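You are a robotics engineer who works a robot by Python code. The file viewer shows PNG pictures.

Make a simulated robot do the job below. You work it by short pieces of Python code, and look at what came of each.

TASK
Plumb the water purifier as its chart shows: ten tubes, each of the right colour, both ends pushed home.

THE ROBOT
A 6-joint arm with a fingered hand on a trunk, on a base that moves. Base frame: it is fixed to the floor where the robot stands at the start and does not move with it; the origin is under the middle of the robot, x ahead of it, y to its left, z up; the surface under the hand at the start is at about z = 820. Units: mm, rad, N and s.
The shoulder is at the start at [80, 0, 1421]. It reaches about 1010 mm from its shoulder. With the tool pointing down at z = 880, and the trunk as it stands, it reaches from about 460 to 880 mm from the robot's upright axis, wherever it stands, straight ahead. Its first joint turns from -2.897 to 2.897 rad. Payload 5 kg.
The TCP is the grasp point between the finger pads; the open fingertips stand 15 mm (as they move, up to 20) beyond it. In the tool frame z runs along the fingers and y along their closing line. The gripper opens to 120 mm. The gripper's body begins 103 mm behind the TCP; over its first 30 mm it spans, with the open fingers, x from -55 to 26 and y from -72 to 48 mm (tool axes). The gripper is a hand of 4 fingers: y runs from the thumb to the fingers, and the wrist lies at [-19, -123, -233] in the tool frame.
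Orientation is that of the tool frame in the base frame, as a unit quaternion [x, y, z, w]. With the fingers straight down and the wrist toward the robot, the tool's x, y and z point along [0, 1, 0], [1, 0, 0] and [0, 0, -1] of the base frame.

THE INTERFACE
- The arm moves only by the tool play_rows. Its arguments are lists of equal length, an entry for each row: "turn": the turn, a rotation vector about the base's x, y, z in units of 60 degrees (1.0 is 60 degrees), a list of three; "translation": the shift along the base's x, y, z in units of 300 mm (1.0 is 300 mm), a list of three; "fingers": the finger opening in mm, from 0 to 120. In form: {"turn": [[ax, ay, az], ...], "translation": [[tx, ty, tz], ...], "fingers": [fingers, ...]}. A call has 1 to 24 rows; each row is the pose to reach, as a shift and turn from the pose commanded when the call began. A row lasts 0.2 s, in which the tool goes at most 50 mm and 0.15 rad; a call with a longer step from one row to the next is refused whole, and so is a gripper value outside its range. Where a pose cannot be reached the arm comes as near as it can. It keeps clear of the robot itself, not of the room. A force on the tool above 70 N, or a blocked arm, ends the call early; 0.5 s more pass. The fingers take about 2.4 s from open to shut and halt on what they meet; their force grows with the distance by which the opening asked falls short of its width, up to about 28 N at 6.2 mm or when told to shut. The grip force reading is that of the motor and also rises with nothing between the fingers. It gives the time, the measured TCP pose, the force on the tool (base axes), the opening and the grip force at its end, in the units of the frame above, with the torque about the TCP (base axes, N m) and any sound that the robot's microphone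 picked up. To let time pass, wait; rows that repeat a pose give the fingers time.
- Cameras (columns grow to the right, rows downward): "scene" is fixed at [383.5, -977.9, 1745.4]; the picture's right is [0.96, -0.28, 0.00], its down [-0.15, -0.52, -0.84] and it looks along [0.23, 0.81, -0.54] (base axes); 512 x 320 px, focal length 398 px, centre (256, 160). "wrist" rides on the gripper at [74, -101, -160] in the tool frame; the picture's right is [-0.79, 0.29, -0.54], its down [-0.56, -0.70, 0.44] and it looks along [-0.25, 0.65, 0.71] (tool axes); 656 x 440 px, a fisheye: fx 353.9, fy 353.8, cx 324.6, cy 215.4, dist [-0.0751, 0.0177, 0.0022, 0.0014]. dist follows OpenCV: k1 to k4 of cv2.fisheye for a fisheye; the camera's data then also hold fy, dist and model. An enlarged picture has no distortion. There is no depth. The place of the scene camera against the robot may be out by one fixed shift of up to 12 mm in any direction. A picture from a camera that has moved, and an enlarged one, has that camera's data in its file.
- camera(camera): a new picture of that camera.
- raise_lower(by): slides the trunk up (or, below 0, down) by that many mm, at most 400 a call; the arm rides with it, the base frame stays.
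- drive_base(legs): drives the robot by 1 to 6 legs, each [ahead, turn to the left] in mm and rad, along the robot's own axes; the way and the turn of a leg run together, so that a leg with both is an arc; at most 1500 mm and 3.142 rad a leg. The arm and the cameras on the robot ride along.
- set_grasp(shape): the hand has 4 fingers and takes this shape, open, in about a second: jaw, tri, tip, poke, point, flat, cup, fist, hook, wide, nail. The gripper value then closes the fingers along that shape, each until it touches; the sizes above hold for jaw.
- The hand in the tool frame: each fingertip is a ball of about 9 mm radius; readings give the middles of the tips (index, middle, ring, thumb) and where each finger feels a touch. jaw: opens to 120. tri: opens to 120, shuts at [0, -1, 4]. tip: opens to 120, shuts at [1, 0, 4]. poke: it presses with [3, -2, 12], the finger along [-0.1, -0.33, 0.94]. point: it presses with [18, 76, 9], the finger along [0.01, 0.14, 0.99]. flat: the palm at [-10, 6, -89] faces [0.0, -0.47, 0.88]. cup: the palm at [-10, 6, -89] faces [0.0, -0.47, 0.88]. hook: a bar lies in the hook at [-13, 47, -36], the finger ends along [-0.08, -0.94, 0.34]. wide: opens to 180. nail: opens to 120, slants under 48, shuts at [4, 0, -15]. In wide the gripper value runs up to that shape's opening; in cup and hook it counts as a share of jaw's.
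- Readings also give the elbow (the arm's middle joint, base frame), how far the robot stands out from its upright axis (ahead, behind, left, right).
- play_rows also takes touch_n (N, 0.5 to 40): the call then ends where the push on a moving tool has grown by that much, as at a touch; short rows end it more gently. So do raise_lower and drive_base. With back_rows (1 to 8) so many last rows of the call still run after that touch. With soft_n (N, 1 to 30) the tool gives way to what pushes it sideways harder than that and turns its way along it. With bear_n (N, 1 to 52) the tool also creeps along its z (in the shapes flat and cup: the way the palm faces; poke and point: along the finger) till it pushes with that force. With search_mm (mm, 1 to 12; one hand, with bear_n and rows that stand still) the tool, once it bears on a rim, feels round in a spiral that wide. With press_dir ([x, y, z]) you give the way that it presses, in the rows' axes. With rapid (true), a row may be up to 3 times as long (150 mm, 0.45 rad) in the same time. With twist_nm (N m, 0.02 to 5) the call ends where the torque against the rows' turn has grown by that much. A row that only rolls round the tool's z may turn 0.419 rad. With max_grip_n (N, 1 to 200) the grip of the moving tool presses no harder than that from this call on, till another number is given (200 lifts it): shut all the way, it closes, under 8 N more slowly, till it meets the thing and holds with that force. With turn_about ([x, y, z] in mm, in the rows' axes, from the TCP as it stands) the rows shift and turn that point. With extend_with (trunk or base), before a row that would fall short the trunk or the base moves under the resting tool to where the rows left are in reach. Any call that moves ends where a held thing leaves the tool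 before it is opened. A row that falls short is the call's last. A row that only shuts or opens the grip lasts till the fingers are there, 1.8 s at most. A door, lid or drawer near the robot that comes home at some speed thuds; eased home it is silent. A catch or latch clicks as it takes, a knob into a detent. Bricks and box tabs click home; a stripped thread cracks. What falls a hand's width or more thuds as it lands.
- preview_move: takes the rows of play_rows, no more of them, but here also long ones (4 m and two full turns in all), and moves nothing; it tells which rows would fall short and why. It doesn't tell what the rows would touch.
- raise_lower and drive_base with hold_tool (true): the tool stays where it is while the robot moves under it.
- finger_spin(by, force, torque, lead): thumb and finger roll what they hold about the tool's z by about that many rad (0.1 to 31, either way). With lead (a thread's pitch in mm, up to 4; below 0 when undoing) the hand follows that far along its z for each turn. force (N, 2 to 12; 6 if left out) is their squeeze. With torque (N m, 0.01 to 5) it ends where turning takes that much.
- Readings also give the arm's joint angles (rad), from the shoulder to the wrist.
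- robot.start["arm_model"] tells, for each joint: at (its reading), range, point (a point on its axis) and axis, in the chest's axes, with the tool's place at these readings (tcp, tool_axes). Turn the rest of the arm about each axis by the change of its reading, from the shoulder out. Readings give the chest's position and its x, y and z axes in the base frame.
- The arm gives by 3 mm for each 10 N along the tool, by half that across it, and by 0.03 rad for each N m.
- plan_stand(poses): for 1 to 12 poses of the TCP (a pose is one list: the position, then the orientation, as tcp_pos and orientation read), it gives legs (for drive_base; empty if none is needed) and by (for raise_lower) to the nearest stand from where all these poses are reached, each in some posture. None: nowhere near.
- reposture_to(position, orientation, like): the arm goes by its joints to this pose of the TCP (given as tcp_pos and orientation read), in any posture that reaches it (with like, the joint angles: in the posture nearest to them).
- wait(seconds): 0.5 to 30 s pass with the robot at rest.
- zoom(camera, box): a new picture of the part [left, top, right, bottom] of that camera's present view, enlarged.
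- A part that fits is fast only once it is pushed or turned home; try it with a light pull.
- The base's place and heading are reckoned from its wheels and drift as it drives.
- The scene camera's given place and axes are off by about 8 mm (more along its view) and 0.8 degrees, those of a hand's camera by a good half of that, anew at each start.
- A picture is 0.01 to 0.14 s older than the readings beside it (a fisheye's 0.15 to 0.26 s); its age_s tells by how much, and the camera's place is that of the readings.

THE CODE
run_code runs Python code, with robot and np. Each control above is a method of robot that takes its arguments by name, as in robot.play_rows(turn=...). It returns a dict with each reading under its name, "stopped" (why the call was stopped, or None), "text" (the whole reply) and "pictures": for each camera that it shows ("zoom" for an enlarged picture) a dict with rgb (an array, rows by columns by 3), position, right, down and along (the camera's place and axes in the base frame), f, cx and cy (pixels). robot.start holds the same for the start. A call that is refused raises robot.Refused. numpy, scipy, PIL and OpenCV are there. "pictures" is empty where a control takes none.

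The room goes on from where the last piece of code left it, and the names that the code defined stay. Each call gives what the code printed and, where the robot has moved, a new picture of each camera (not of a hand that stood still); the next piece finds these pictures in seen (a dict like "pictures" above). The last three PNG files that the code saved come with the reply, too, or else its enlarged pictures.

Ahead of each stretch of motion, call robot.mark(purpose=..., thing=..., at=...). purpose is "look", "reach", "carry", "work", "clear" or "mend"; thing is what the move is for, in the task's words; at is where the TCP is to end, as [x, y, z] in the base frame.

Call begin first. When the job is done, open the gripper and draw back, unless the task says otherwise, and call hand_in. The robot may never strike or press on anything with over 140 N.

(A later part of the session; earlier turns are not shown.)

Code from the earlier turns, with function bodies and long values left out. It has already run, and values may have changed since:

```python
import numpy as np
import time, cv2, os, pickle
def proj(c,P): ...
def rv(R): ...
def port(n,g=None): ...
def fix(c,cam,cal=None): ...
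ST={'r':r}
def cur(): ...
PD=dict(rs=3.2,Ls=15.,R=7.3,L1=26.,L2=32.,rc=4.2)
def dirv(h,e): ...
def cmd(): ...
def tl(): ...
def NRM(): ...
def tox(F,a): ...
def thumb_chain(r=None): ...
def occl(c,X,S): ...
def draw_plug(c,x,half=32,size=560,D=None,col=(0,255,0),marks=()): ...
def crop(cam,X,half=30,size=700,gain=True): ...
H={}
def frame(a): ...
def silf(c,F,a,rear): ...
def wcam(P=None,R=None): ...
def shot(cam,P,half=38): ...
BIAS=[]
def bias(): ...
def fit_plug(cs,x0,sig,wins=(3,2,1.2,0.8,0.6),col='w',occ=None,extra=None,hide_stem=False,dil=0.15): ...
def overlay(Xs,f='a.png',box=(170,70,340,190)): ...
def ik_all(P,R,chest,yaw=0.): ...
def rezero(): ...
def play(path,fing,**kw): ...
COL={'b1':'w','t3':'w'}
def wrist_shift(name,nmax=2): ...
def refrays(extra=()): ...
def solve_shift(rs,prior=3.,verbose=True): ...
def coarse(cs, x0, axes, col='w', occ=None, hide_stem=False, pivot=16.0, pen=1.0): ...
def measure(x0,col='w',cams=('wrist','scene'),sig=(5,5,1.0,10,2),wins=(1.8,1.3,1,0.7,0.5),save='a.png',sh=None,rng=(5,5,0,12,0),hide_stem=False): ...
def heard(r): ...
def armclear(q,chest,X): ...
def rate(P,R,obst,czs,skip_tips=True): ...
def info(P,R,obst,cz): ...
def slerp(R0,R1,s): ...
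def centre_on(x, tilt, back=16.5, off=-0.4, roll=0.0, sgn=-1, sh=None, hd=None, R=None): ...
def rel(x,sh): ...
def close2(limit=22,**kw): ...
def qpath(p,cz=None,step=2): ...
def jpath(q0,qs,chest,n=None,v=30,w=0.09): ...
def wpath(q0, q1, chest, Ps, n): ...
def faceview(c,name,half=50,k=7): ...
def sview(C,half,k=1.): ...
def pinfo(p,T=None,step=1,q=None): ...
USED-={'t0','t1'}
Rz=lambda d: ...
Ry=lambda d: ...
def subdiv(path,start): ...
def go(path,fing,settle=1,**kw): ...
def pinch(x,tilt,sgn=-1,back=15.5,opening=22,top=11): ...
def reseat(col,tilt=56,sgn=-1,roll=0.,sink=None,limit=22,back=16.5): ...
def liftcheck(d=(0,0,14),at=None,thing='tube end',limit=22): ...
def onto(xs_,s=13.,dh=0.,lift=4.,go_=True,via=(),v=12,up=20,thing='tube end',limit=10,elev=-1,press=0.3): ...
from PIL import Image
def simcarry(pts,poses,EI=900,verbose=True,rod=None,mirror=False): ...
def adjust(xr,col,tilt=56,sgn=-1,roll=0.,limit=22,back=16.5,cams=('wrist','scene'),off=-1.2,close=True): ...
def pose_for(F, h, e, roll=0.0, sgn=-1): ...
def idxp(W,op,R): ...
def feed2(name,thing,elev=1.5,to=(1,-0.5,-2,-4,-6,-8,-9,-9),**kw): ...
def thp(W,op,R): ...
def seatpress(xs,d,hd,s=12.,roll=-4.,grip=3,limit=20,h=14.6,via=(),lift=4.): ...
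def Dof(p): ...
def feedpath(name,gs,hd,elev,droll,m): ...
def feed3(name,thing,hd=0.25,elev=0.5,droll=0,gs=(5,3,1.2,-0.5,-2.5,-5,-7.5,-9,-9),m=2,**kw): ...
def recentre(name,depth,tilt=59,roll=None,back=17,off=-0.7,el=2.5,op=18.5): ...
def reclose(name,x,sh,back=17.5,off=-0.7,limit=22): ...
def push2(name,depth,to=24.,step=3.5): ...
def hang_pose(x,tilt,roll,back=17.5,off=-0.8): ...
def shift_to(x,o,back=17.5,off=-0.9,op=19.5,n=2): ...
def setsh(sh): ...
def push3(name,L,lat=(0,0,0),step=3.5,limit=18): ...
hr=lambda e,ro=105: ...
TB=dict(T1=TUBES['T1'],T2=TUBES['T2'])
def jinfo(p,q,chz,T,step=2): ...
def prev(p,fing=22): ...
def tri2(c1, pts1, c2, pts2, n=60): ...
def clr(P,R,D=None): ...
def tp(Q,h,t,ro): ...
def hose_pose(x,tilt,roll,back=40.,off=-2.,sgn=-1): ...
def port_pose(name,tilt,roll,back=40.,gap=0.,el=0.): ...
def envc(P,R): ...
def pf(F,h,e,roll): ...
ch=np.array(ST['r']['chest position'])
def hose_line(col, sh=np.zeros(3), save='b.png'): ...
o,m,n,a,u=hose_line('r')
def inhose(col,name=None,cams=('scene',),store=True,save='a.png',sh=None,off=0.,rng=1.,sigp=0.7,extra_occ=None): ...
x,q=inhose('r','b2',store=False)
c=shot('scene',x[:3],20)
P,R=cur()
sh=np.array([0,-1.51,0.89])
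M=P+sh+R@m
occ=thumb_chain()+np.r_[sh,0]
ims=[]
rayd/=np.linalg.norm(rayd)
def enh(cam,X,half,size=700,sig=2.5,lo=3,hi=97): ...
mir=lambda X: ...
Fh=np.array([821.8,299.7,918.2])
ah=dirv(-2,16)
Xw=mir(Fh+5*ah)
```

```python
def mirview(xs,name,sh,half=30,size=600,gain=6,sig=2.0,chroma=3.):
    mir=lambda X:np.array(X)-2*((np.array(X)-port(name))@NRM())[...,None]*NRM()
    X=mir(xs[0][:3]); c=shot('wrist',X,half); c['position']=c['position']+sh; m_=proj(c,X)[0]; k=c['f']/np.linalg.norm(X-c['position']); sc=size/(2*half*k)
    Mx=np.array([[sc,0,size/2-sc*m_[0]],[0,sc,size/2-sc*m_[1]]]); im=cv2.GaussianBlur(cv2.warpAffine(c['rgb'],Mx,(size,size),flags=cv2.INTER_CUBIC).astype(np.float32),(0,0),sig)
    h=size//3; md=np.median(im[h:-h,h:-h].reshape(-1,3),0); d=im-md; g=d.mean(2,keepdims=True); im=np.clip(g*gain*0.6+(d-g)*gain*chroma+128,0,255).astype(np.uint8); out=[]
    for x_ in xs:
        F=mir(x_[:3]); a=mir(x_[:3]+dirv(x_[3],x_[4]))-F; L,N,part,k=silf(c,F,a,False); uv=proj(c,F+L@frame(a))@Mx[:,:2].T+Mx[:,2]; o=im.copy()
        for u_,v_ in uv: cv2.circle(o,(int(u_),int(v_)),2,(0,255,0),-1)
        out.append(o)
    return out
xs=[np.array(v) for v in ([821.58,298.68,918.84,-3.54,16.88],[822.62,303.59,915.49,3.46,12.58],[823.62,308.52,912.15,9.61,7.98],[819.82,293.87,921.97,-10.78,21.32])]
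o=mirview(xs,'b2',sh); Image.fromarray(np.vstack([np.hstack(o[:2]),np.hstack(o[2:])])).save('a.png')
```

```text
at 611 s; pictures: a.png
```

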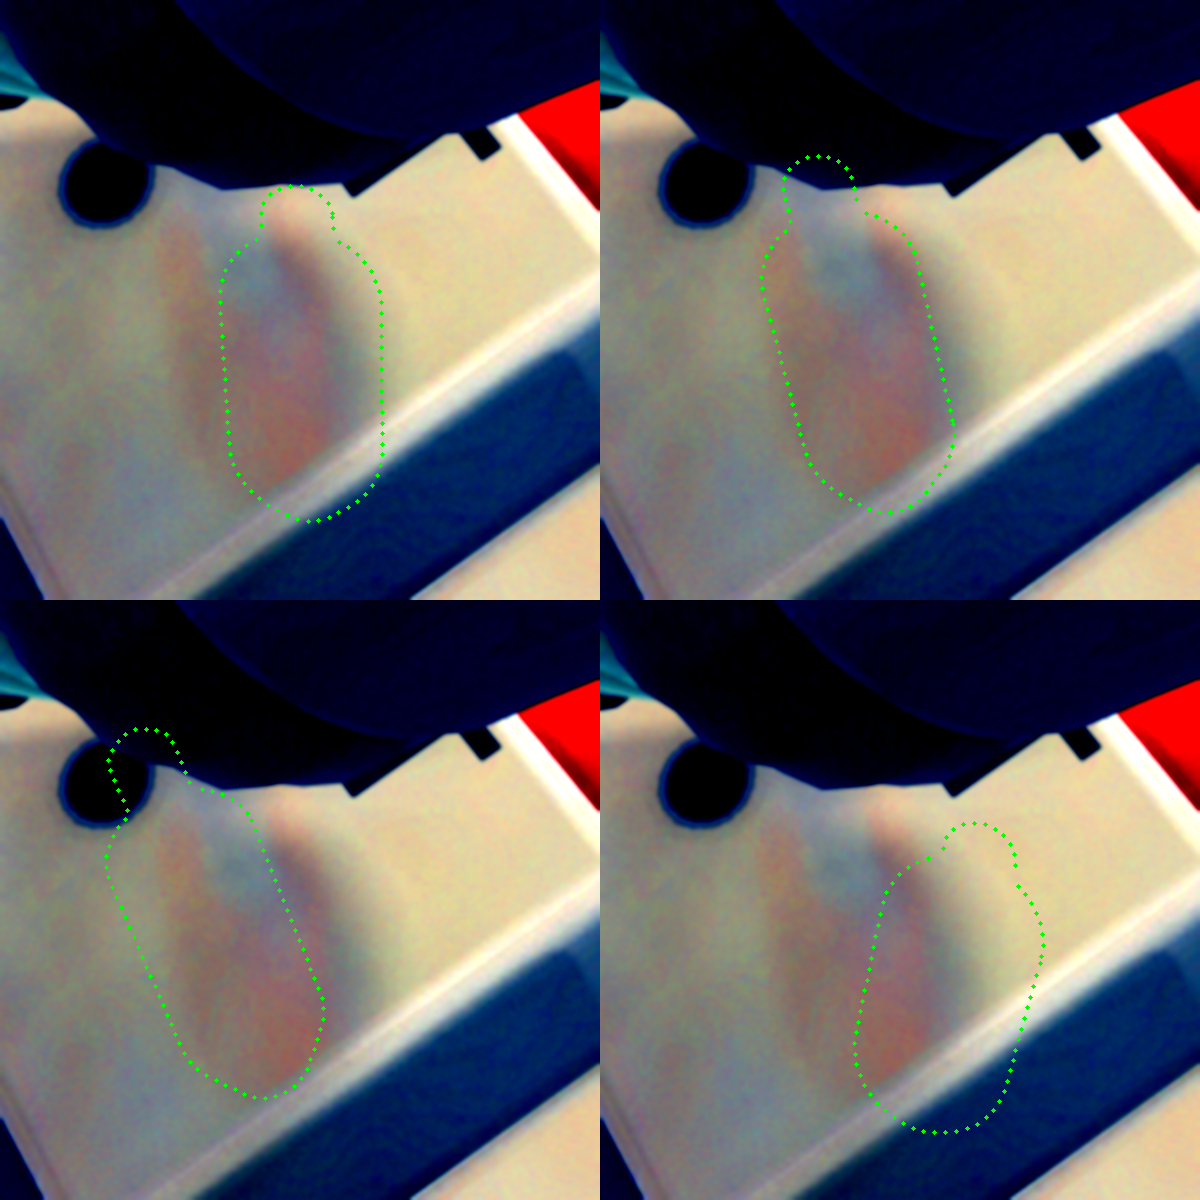

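```python
def seth(x,sh):
    P,R=cur(); P=P+sh; H['Ft'],H['at']=R.T@(np.array(x[:3])-P),R.T@dirv(x[3],x[4]); H['b']=P-cmd()[0]; H['dR']=R@cmd()[1].T; H['x']=np.array(x)
seth(xs[1],sh)
for dr in (0,-6,-12):
    p=feedpath('b2',(9,6,3,2.5),0.25,1.5,dr,3); pe=feedpath('b2',(9,6,3,-20),0.25,1.5,dr,3); print(dr,Dof(p),Dof(pe),clr(*p[-1]),clr(*pe[-1]),envc(*feedpath('b2',(9,6,3,-13.8),0.25,1.5,dr,3)[-1]))
pinfo(pe,TB)
```

```text
0 702.2369993141396 721.9923980680868 [125, 9] [127, 25] 11
-6 697.5249810114485 712.1144275476136 [116, 5] [118, 22] 11
-12 694.6595552488595 704.0098705281915 [106, 2] [107, 14] 11
0  [780. 300. 912.] [-0.12  0.62  0.99  1.33 -1.06 -1.75] arm 112 env 39 T2 -1
1  [782. 301. 913.] [-0.13  0.63  1.02  1.22 -1.06 -1.62] arm 107 env 33 T2 0
2  [786. 302. 914.] [-0.15  0.65  1.04  1.11 -1.06 -1.49] arm 101 env 28 T2 4
3  [809. 302. 914.] [-0.15  0.73  0.92  1.07 -1.05 -1.52] arm 78 env 5 T2 14
at 611 s; pictures: none, as the robot has not moved
```

```python
p=feedpath('b2',(9,6,4,3.,3.),0.25,1.0,0,3)
robot.mark(purpose='work',thing='second red tube end into FLOW OUT',at=(p[-1][0]+[17,0,0]).round().tolist())
r=play(p,0,max_grip_n=14); tl(); print(r['wrist_force'])
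def scene_hyp(col,name,dds=(-3,0,3),sh=None,half=22):
    # scene fits at fixed depths along the line of sight, round the predicted place; the axis runs through the pinch
    P,R=cur()
    if sh is None: sh,_=wrist_shift(name,2)
    if sh is None: sh=cmd()[0]+H['b']-P
    P=P+sh; m=np.array(ST['r']['fingertips'])[[0,3]].mean(0); M=P+R@m; x0=tox(P+R@H['Ft'],R@H['at']); c=shot('scene',x0[:3],half); occ=thumb_chain()+np.r_[sh,0]
    rd=x0[:3]-c['position']; rd/=np.linalg.norm(rd); a=R@H['at']; v=np.cross(rd,a); v/=np.linalg.norm(v); w=np.cross(v,rd)
    x1=coarse([c],x0,[('t',w,np.arange(-4,4.1,1)),('t',v,np.arange(-5,5.1,0.8)),('r',rd,np.arange(-8,8.1,2))],col,occ,False,pivot=0.,pen=2.); out=[]
    for dd in dds:
        F0=x1[:3]+dd*rd; a0=(F0-M)/np.linalg.norm(F0-M); a1=dirv(x1[3],x1[4]); a1=a1+rd*((a0-a1)@rd); a1/=np.linalg.norm(a1)
        def ex(F,a_): return [((F-F0)@rd)/0.05,(a_-a0)@rd/0.002]
        xx,qq,sd=fit_plug([c],tox(F0,a1),(5,5,5,10,10),wins=(1.5,1.2,0.8,0.6,0.5),col=col,occ=occ,extra=ex); out.append(xx)
        print(dd,xx,qq[0][:2],'back %.1f'%np.linalg.norm(xx[:3]-M),'tip-port',xx[:3]+PD['Ls']*dirv(xx[3],xx[4])-port(name))
    o=mirview([out[len(out)//2]]+out,name,sh,size=460)[1:]; s=draw_plug(c,out[len(out)//2],half=half,size=460,marks=[port(name)])
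    Image.fromarray(np.vstack([np.hstack([s,o[1]]),np.hstack([o[0],o[2]])])).save('a.png'); print('sh',sh); return out,sh
xs,sh=scene_hyp('r','b2')
```

```text
idx [3.4, 7.1, 6.5] thb [1.0, -12.5, 5.4] touch None None gap 0.0 grip 6.4
[0.3, 1.1, -0.2]
-3 [829.98 301.24 911.62  -2.92   3.86] (0.67, 39) back 43.1 tip-port [-2.72 -1.68  2.42]
0 [830.32 303.68 909.83   0.88   2.63] (0.68, 38) back 43.3 tip-port [-2.34  1.67  0.32]
3 [830.71 306.15 908.12   4.3    1.05] (0.71, 38) back 43.8 tip-port [-1.98  4.97 -1.76]
sh [ 0.   -0.38  0.47]
at 612 s; pictures: scene, wrist, a.png
```

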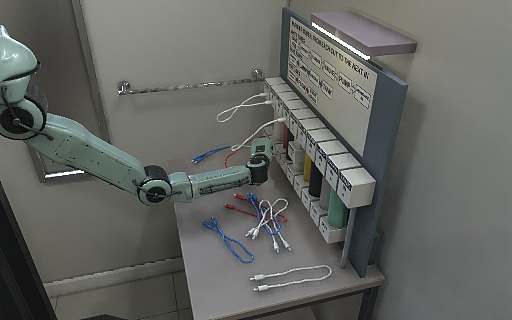

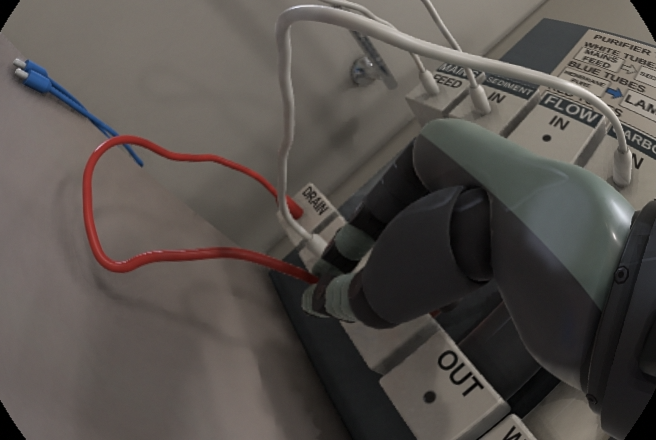

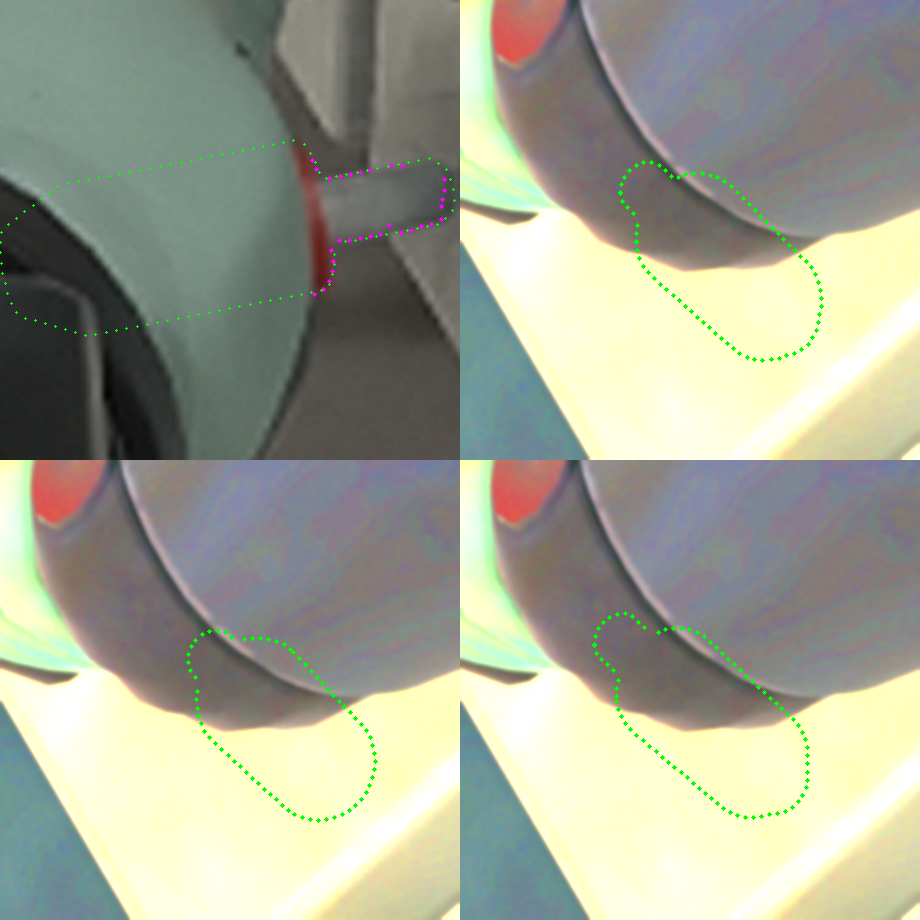

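```python
def mirview(xs,name,sh,half=30,size=600,gain=6,sig=2.0,chroma=3.):
    mir=lambda X:np.array(X)-2*((np.array(X)-port(name))@NRM())[...,None]*NRM()
    X=mir(xs[0][:3]-8*dirv(xs[0][3],xs[0][4])); c=shot('wrist',X,half); c['position']=c['position']+sh; m_=proj(c,X)[0]; k=c['f']/np.linalg.norm(X-c['position']); sc=size/(2*half*k)
    Mx=np.array([[sc,0,size/2-sc*m_[0]],[0,sc,size/2-sc*m_[1]]]); im=cv2.GaussianBlur(cv2.warpAffine(c['rgb'],Mx,(size,size),flags=cv2.INTER_CUBIC).astype(np.float32),(0,0),sig)
    h=size//5; v=im[h:-h,h:-h].reshape(-1,3); v=v[v.mean(1)>0.75*np.percentile(v.mean(1),95)]; md=np.median(v,0); d=im-md; g=d.mean(2,keepdims=True); im=np.clip(g*gain*0.6+(d-g)*gain*chroma+128,0,255).astype(np.uint8); out=[]
    for x_ in xs:
        F=mir(x_[:3]); a=mir(x_[:3]+dirv(x_[3],x_[4]))-F; L,N,part,k=silf(c,F,a,False); uv=proj(c,F+L@frame(a))@Mx[:,:2].T+Mx[:,2]; o=im.copy()
        for u_,v_ in uv: cv2.circle(o,(int(u_),int(v_)),1,(0,255,0),-1)
        out.append(o)
    return out
o=mirview([xs[1],xs[0],xs[2]],'b2',sh,size=520); s=crop('scene',port('b2'),16,520)
Image.fromarray(np.vstack([np.hstack([s,o[0]]),np.hstack(o[1:])])).save('a.png')
```

```text
at 612 s; pictures: a.png
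```

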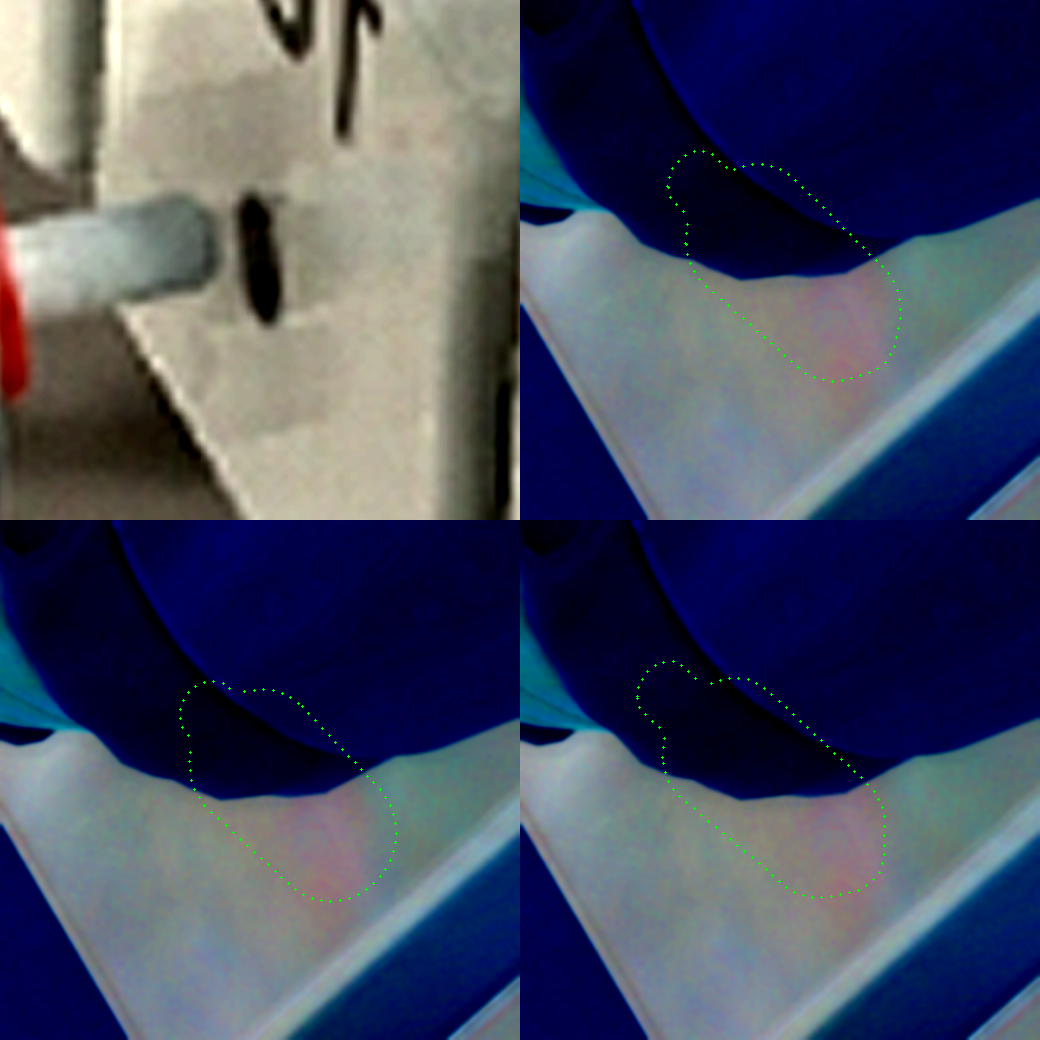

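```python
Pc,Rc=cmd(); d=np.array([0,-1.0,-0.8])
r=play([(Pc+d+NRM()*s,Rc) for s in (0.8,2.2,4,6,8,8)],0,max_grip_n=14); tl(); print(r['wrist_force'],r.get('mean force'),heard(r),cur()[0]-Pc-H['b'])
Image.fromarray(np.hstack([crop('scene',port('b2'),20,700),crop('wrist',cur()[0],45,700)])).save('a.png')
```

```text
idx [3.4, 7.1, 6.5] thb [1.0, -12.5, 5.4] touch None None gap 0.0 grip 10.5
[-3.9, 0.3, -0.6] None [] [ 8.02  1.38 -1.77]
at 614 s; pictures: scene, wrist, a.png
```

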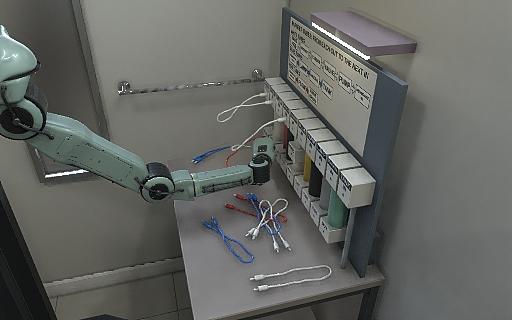

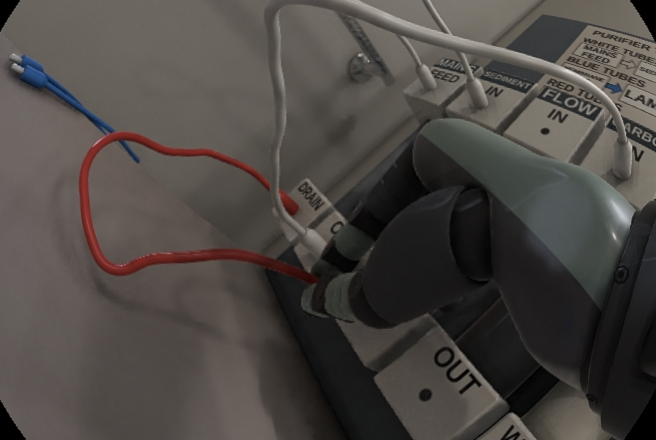

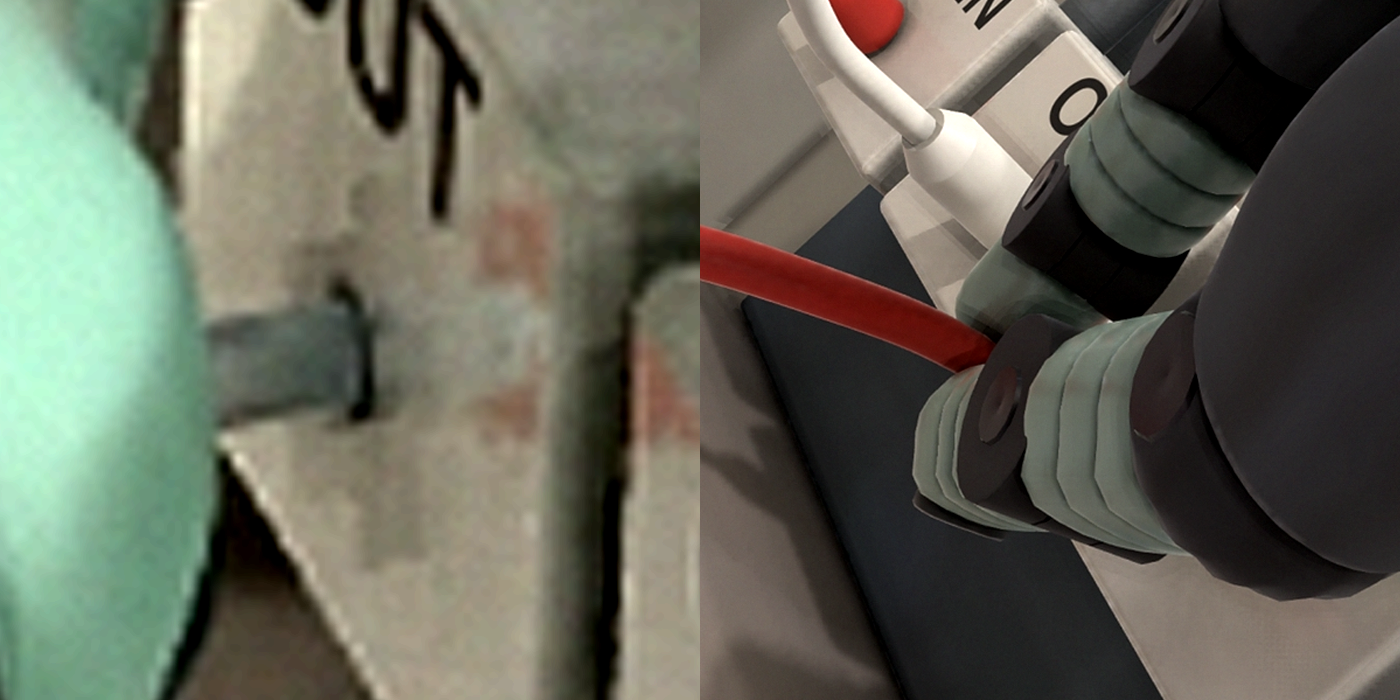

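```python
Pc,Rc=cmd()
r=play([(Pc+NRM()*s,Rc) for s in (2.5,5,7.5,10,12.5,14,14,14)],0,max_grip_n=20,touch_n=20); tl(); print(r['stopped'],r['wrist_force'],r.get('mean force'),heard(r),cur()[0]-Pc-H['b'])
Image.fromarray(np.hstack([crop('scene',port('b2'),30,700),crop('wrist',cur()[0],45,700)])).save('a.png')
```

```text
idx [3.4, 7.1, 6.5] thb [0.7, -10.1, 5.1] touch [-3.5, 6.2, 8.2] None gap 0.0 grip 19.9
None [-16.4, -0.7, 0.2] [-17.42, -0.93, 0.31] [] [ 6.52  2.95 -0.27]
at 616 s; pictures: scene, wrist, a.png
```

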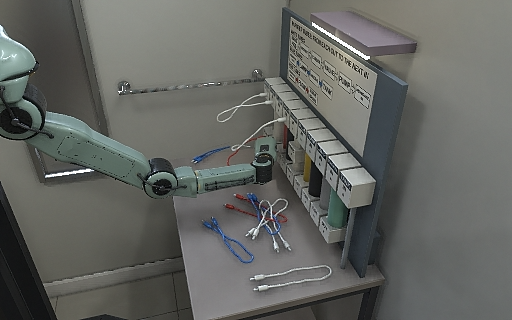

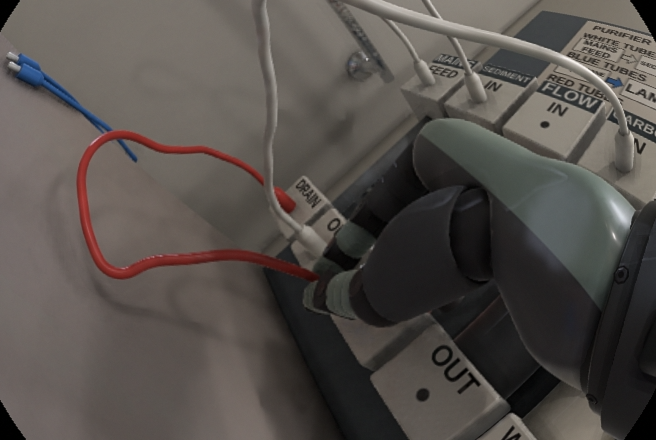

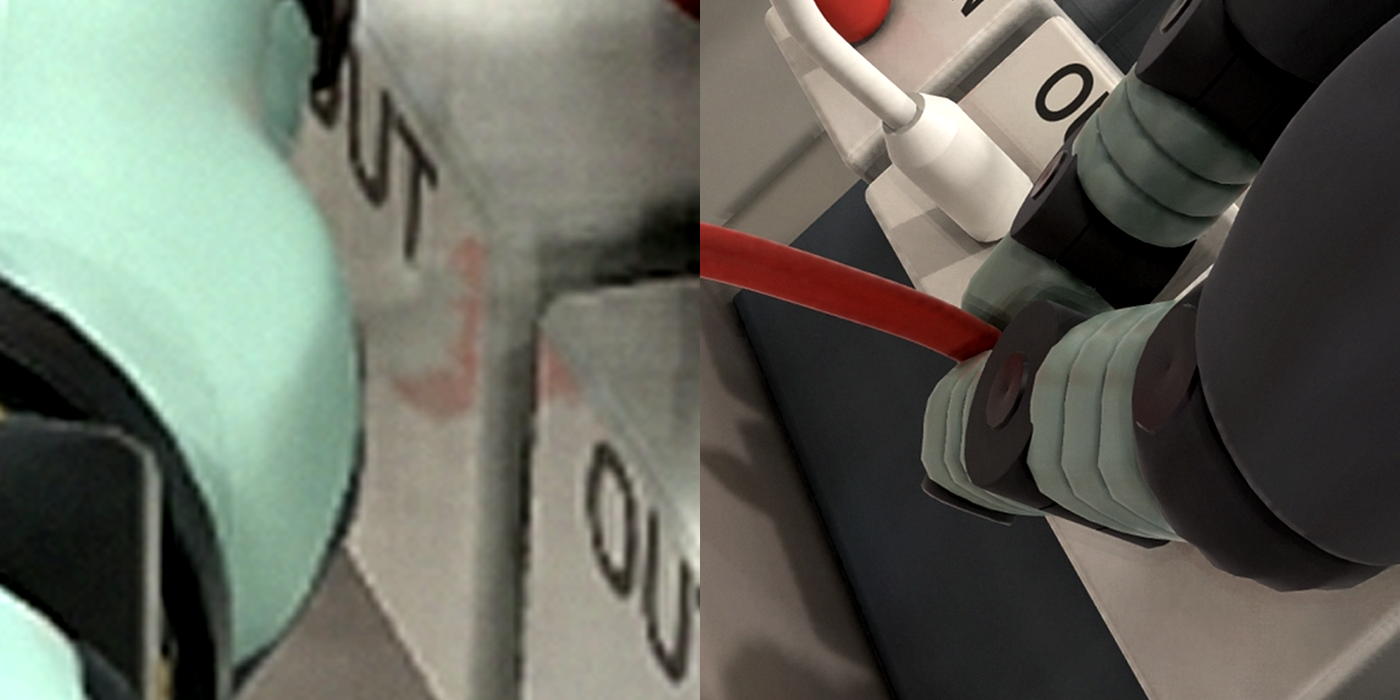

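```python
rs=refrays(); s_=solve_shift(rs); P,R=cur(); m=np.array(ST['r']['fingertips'])[[0,3]].mean(0); M=P+s_+R@m; print('pinch-port',M-port('b2'),'read',P+R@m-port('b2'),NRM(), 'rot lag',np.degrees(rv(R@cmd()[1].T)))
o,m,n,a,u=hose_line('r',save=None); print(o[:8].T); print(R@n,R@u)
```

```text
shift [ 1.52 -0.94  0.2 ] sd [0.78 0.56 0.39] [('t0', 0.1), ('b3', 0.1)]
pinch-port [-44.51   1.48  -2.04] read [-46.03   2.41  -2.25] [1. 0. 0.] rot lag [ 0.16 -0.08  0.66]
[[ 4.    6.    8.   10.   12.   14.   16.   18.  ]
 [-3.6  -2.15 -2.   -2.7  -3.55 -4.6  -5.7  -6.3 ]
 [ 4.    8.5  10.4  10.8  11.1  11.2  12.6  11.4 ]]
[0.05 0.83 0.56] [ 0.   -0.56  0.83]
at 616 s; pictures: 1650_zoom.png, 1651_zoom.png, 1652_zoom.png
```

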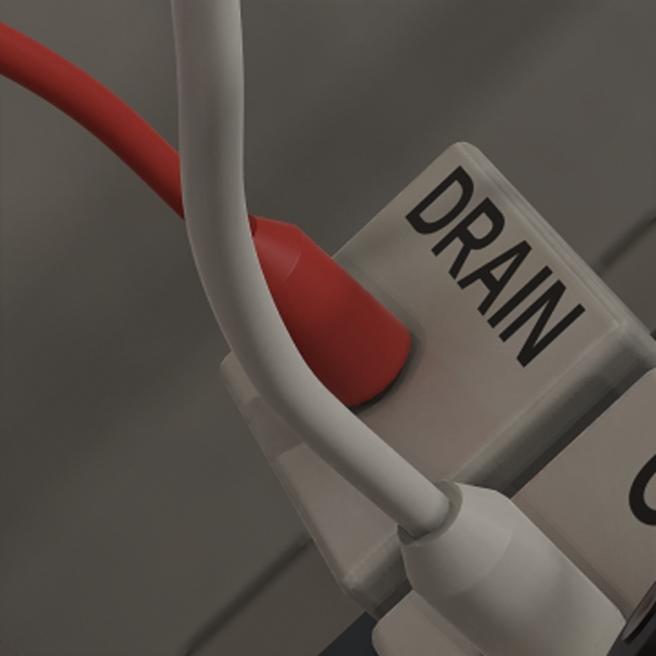

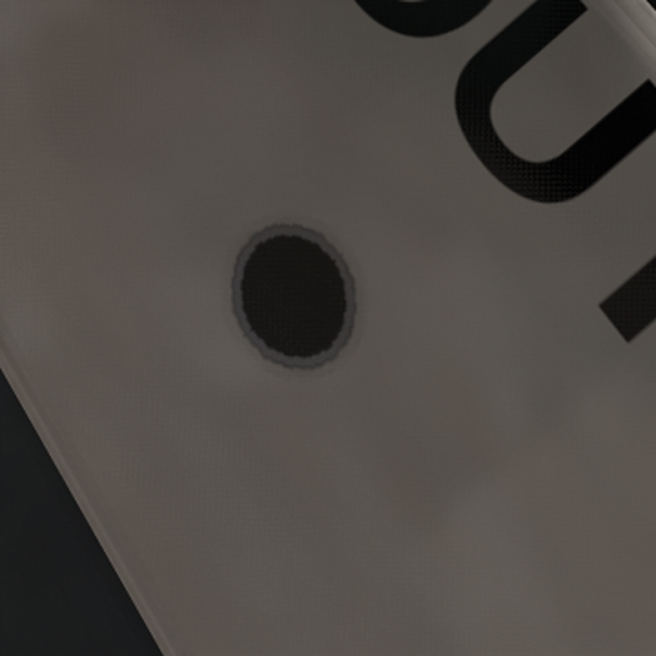

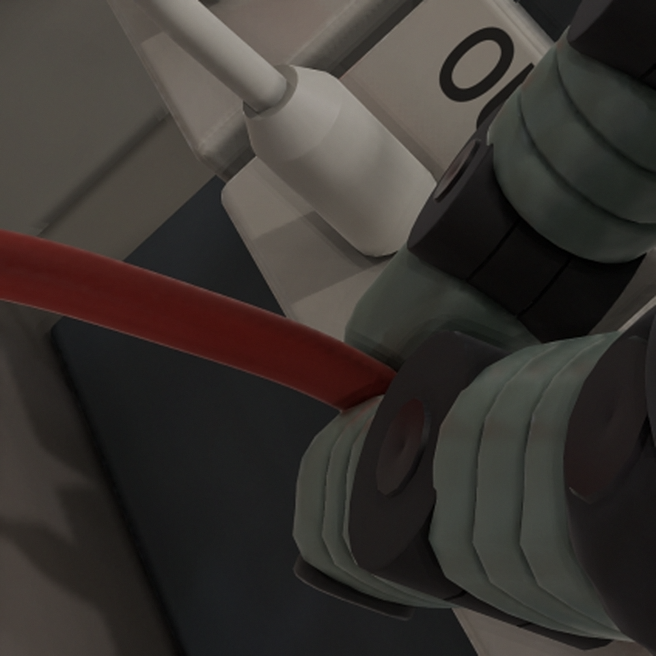

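```python
r=ST['r']; print(r['text']); print({k:v for k,v in r.items() if k not in('text','pictures')})
```

```text
time: 615.6
tcp_pos: [800.4, 301.7, 913.5]
orientation: [0.143, 0.92, 0.332, 0.149]
wrist_force: [-16.4, -0.7, 0.2]
mean force: [-17.42, -0.93, 0.31]
ft_torque: [-0.01, 0.11, 0.04]
finger_gap: 0.0
grasp_force: 19.9
shape: tip
fingertips: [[3.4, 7.1, 6.5], [-10.6, -3.0, -68.5], [-33.3, -5.4, -78.4], [0.7, -10.1, 5.1]]
touch: [[-3.5, 6.2, 8.2], -, -, -]
joint angles: [-0.112, 0.733, 0.0, 0.782, 1.377, -1.045, -1.705]
elbow: [377.0, 34.6, 1065.6]
joints allow a turn about the tool's z of: [0.873, -0.349]
trunk travel left (down, up): [-621.0, 219.0]
robot x, y, heading: [-0.1, -2.3, -0.003]
stands out: [840.0, 296.0, 338.0, 338.0]
chest position: [-2.7, -0.5, 1341.3]
chest axes: [[1.0, 0.0003, 0.0021], [-0.0003, 1.0, 0.0001], [-0.0021, -0.0001, 1.0]]
{'stopped': None, 'time': 615.6, 'tcp_pos': [800.4, 301.7, 913.5], 'orientation': [0.143, 0.92, 0.332, 0.149], 'wrist_force': [-16.4, -0.7, 0.2], 'mean force': [-17.42, -0.93, 0.31], 'ft_torque': [-0.01, 0.11, 0.04], 'finger_gap': 0.0, 'grasp_force': 19.9, 'shape': 'tip', 'fingertips': [[3.4, 7.1, 6.5], [-10.6, -3.0, -68.5], [-33.3, -5.4, -78.4], [0.7, -10.1, 5.1]], 'touch': [[-3.5, 6.2, 8.2], None, None, None], 'joint angles': [-0.112, 0.733, 0.0, 0.782, 1.377, -1.045, -1.705], 'elbow': [377.0, 34.6, 1065.6], "joints allow a turn about the tool's z of": [0.873, -0.349], 'trunk travel left (down, up)': [-621.0, 219.0], 'robot x, y, heading': [-0.1, -2.3, -0.003], 'stands out': [840.0, 296.0, 338.0, 338.0], 'chest position': [-2.7, -0.5, 1341.3], 'chest axes': [[1.0, 0.0003, 0.0021], [-0.0003, 1.0, 0.0001], [-0.0021, -0.0001, 1.0]]}
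at 616 s; pictures: none, as the robot has not moved
```

```python
Pc,Rc=cmd(); d=np.array([0,-1.4,1.9])
r=play([(Pc+d+NRM()*s,Rc) for s in (0,1.5,3,4.5,6,7.5,9,9,9)],0,max_grip_n=22,touch_n=9); tl(); print(r['stopped'],r['wrist_force'],r.get('mean force'),heard(r),cur()[0]-Pc-H['b'],r['tcp_pos'])
Image.fromarray(np.hstack([crop('scene',port('b2'),30,700),crop('wrist',cur()[0],45,700)])).save('a.png')
```

```text
idx [3.4, 7.1, 6.5] thb [1.4, -10.8, 4.7] touch [-5.3, 5.2, 9.1] None gap 0.0 grip 21.7
stopped in row 7: the force on the tool changed by as much as was asked; the commanded pose now lies on the row's line, as far along as the tool got [-9.9, 0.0, 0.6] None ['heard: snap'] [-1.78  0.19  1.43] [806.1, 299.0, 915.2]
at 618 s; pictures: scene, wrist, a.png
```

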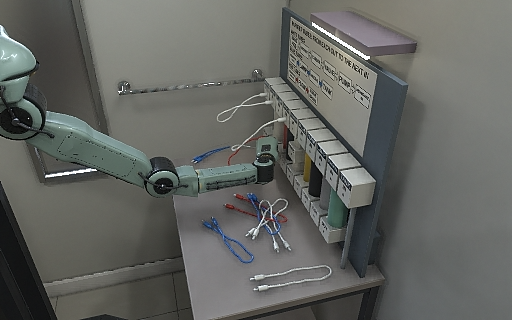

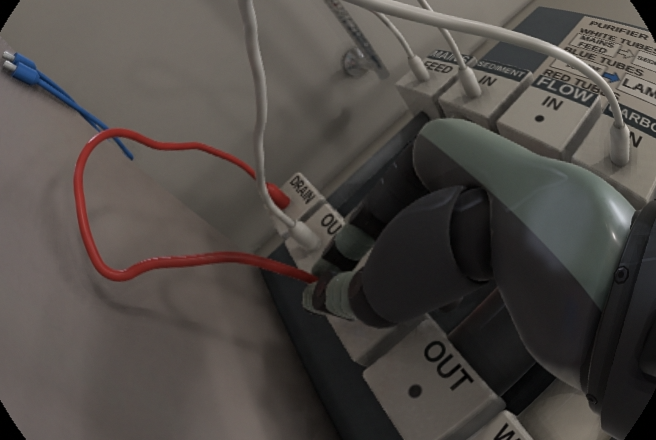

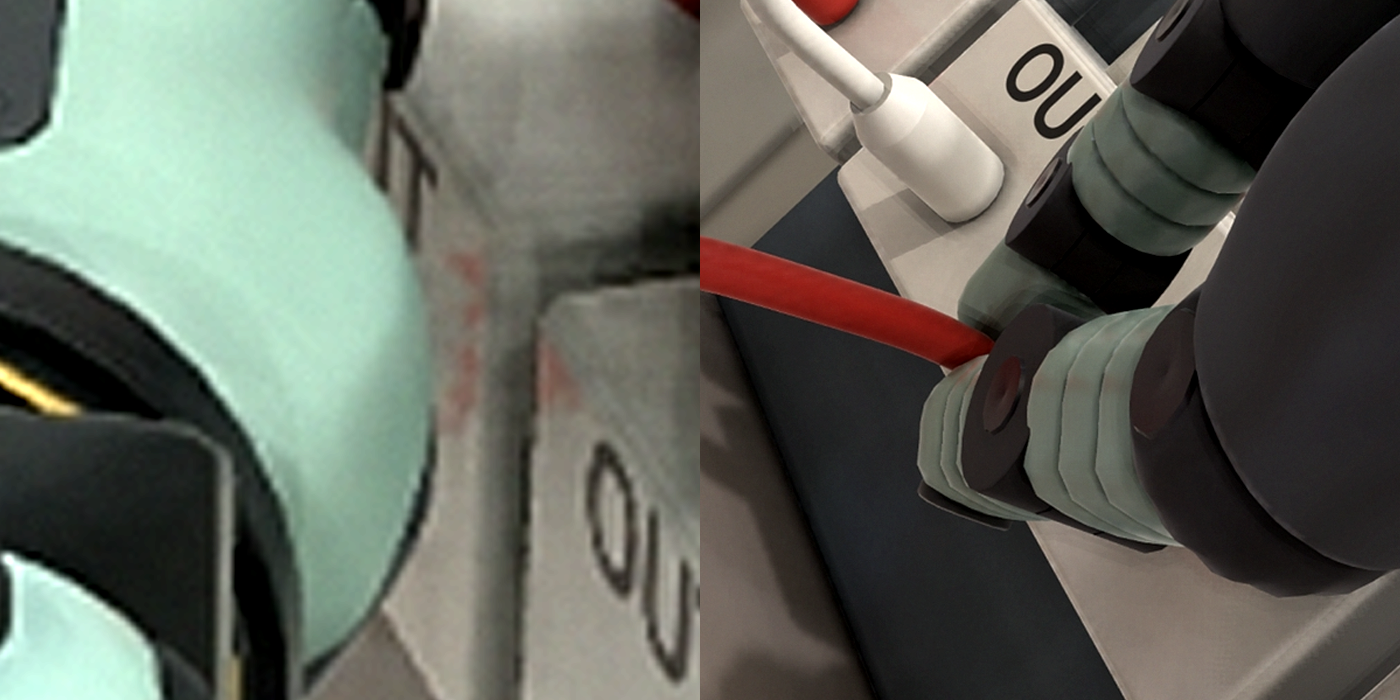

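```python
Pc,Rc=cmd(); P0=cur()[0]; n=NRM()
robot.mark(purpose='work',thing='light pull on the tube end',at=P0.round().tolist())
r=play([(Pc-n*s,Rc) for s in (3,5.5,7.5,8.5,8.5,8.5)],0,max_grip_n=10); print(r.get('mean force'),cur()[0]-P0); tl()
robot.mark(purpose='clear',thing='plugged tube end',at=(P0-[30,60,10]).round().tolist())
r=play([(Pc-n*7,Rc),(Pc-n*7,Rc),(Pc-n*7,Rc)],20); tl(); print(r['wrist_force']); rezero(); USED.add('b2'); COL['b2']='r'
```

```text
[1.93, -0.14, 0.35] [-4.1 -1.5 -1.8]
   idx [2.3, 7.8, 6.1] thb [0.2, -10.5, 4.8] touch None None gap 0.0 grip 8.4
   idx [0.4, 19.7, 4.5] thb [0.2, -21.5, 3.6] touch None None gap 23.0 grip 0.2
[0.4, 0.2, -0.1]
at 620 s; pictures: scene, wrist
```

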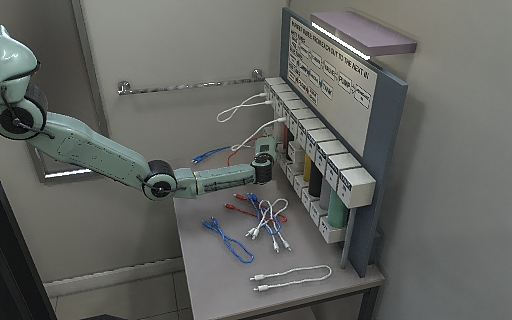

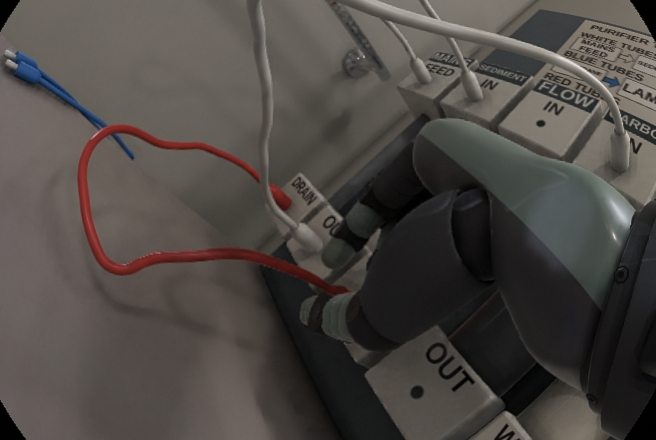

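```python
Image.fromarray(sview([735,55,828],95,1.0)).save('a.png')
S=thumb_chain(); P,R=cur(); c0=fix(wcam(),'wrist'); S2=S.copy()
# visibility of the stem for hose grips (fingers shut)
r_=dict(ST['r']); r_['fingertips']=[[3,7.5,5.5],0,0,[0.5,-11.5,4.5]]; r_['fingertips'][1]=r_['fingertips'][2]=[0,0,0]; S=thumb_chain(r_)
for sg in (-1,1):
  for tilt in (20,30,40,50,60,70):
    a=np.array([sg*np.cos(np.radians(tilt)),0,np.sin(np.radians(tilt))]); X=np.array([[1.7,-2,5]+a*s for s in range(8,58,4)])@R.T+P
    print(sg,tilt,''.join('.' if o else '#' for o in occl(c0,X,S)),proj(c0,X[-1])[0].round())
```

```text
-1 20 ............. [368. 329.]
-1 30 ............. [356. 329.]
-1 40 ............# [343. 328.]
-1 50 ...........## [330. 326.]
-1 60 ..........### [317. 323.]
-1 70 ..........### [305. 318.]
1 20 ############# [237. 248.]
1 30 ############# [238. 257.]
1 40 ############# [241. 266.]
1 50 .############ [246. 275.]
1 60 .############ [252. 283.]
1 70 ..########### [261. 292.]
at 620 s; pictures: a.png
```

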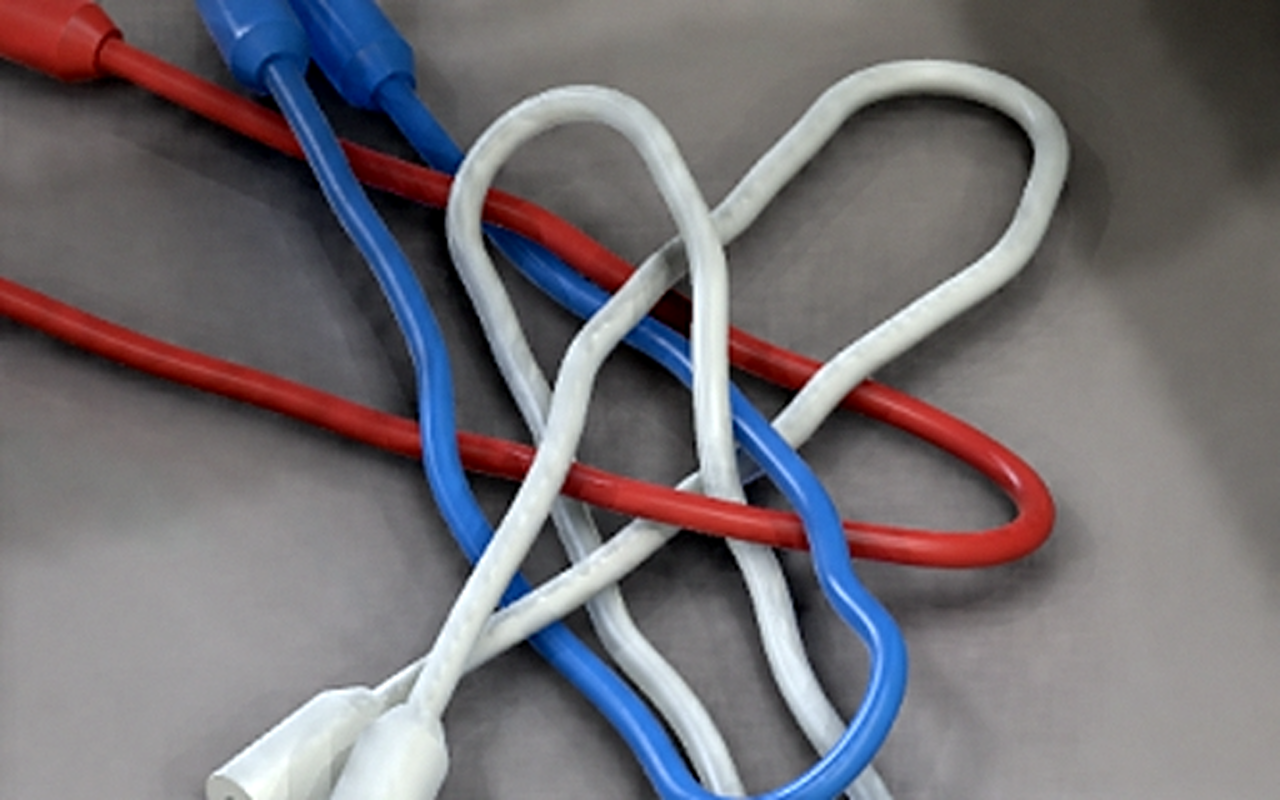

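```python
def port_pose(name,tilt,roll,back=40.,gap=0.,el=0.,sgn=-1):
    x=np.r_[port(name)-NRM()*gap,0.25,el]; return hose_pose(x,tilt,roll,back,0,sgn)[:2]
for name in ('t2','t5','t8','m4','b3','b6'):
    for sg,tilt,rolls in ((1,30,(0,30,60,90,120)),(-1,55,(-80,-45,0,35))):
        o=[]
        for roll in rolls:
            P,R=port_pose(name,tilt,roll,38,-8,0,sg); s=ik_all(P,R,ch); P0_,R0_=port_pose(name,tilt,roll,38,0,0,sg)
            o.append('%d: D%.0f %s e%d c%d'%(roll,Dof([(P,R)]),s[0][[4,5,6]].round(1) if s else None,envc(P0_,R0_),min(clr(P0_,R0_))))
        print(name,sg,' | '.join(o))
```

```text
t2 1 0: D736 [-0.8 -1.8  2.1] e30 c32 | 30: D676 [-0.4 -1.9  2.2] e30 c13 | 60: D632 [ 0.2 -1.8  2.4] e30 c-4 | 90: D620 [ 0.7 -1.5  2.5] e30 c-3 | 120: D645 [ 1.2 -1.2  2.3] e30 c-33
t2 -1 -80: D706 [-0.7 -1.5 -1.9] e29 c-24 | -45: D642 [-0.2 -1.5 -1.8] e29 c11 | 0: D588 [ 0.4 -1.3 -1.5] e29 c28 | 35: D593 [ 1.  -0.8 -1.5] e29 c16
t5 1 0: D633 [-0.8 -1.9  1.7] e29 c105 | 30: D607 [-0.2 -2.   1.8] e29 c124 | 60: D604 [ 0.4 -1.9  2.1] e29 c133 | 90: D625 [ 0.9 -1.7  2.2] e29 c143 | 120: D662 [ 1.4 -1.5  2.2] e29 c133
t5 -1 -80: D595 [-0.6 -1.6 -2.3] e28 c50 | -45: D563 [-0.  -1.7 -2.1] e28 c78 | 0: D563 [ 0.7 -1.5 -1.7] e28 c105 | 35: D595 [ 1.3 -1.2 -1.7] e28 c122
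t8 1 0: D604 [-0.6 -1.7  1.4] e28 c290 | 30: D621 [-0.1 -1.9  1.6] e28 c351 | 60: D661 [ 0.5 -1.9  1.8] e28 c363 | 90: D709 [ 1.  -1.8  1.8] e28 c373 | 120: D753 None e28 c364
t8 -1 -80: D562 [-0.3 -1.6 -2.6] e27 c274 | -45: D574 [ 0.3 -1.7 -2.3] e27 c289 | 0: D629 [ 1.  -1.6 -2. ] e27 c330 | 35: D680 [ 1.5 -1.4 -2. ] e27 c350
m4 1 0: D673 [-0.8 -1.7  1.9] e29 c26 | 30: D629 [-0.3 -1.8  2. ] e29 c56 | 60: D616 [ 0.3 -1.7  2.1] e29 c78 | 90: D639 [ 0.8 -1.5  2.1] e29 c96 | 120: D688 [ 1.4 -1.3  2. ] e29 c101
m4 -1 -80: D646 [-0.6 -1.4 -2.1] e28 c-18 | -45: D595 [-0.1 -1.5 -2. ] e28 c-12 | 0: D584 [ 0.7 -1.2 -1.8] e28 c40 | 35: D622 [ 1.3 -1.  -1.9] e28 c54
b3 1 0: D733 [-0.8 -1.5  2.3] e29 c-24 | 30: D675 [-0.3 -1.5  2.2] e29 c-12 | 60: D653 [ 0.2 -1.4  2.2] e29 c55 | 90: D677 [ 0.8 -1.2  2. ] e29 c108 | 120: D735 [ 1.5 -1.1  1.6] e-4 c113
b3 -1 -80: D715 [-0.8 -1.2 -1.8] e29 c-31 | -45: D650 [-0.2 -1.2 -1.8] e29 c-23 | 0: D629 [ 0.6 -0.9 -1.9] e29 c-1 | 35: D672 [ 1.5 -0.8 -2.2] e29 c36
b6 1 0: D656 [-0.7 -1.5  1.8] e28 c81 | 30: D634 [-0.2 -1.6  1.8] e28 c192 | 60: D654 [ 0.4 -1.5  1.8] e28 c256 | 90: D706 [ 0.9 -1.4  1.7] e28 c272 | 120: D773 None e-4 c280
b6 -1 -80: D635 [-0.5 -1.2 -2.2] e28 c89 | -45: D603 [ 0.1 -1.3 -2.2] e28 c162 | 0: D635 [ 0.9 -1.2 -2.2] e28 c202 | 35: D699 [ 1.6 -1.2 -2.3] e28 c230
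at 620 s; pictures: none, as the robot has not moved
```

```python
xa=measure([655,-46,836,-132,-5],'w',cams=('scene',),sig=(6,6,2,10,6),rng=(8,8,0,12,8),save='a.png')
Image.fromarray(sview([675,-15,835],50,0.7)).save('b.png')
T10=np.array([[846,456,910],[816,456,910],[760,455,895],[700,445,865],[650,425,845],[625,385,835],[635,335,828],[670,310,835],[720,305,870],[770,303,902],[816,302,910],[846,302,910.]]); overlay([T10],'c.png')
```

```text
plug [ 657.24  -48.58  836.11 -125.6    -7.35] [(0.95, 93)] sd [0.5  1.74 1.71 0.22 0.47]
at 620 s; pictures: a.png, b.png, c.png
```

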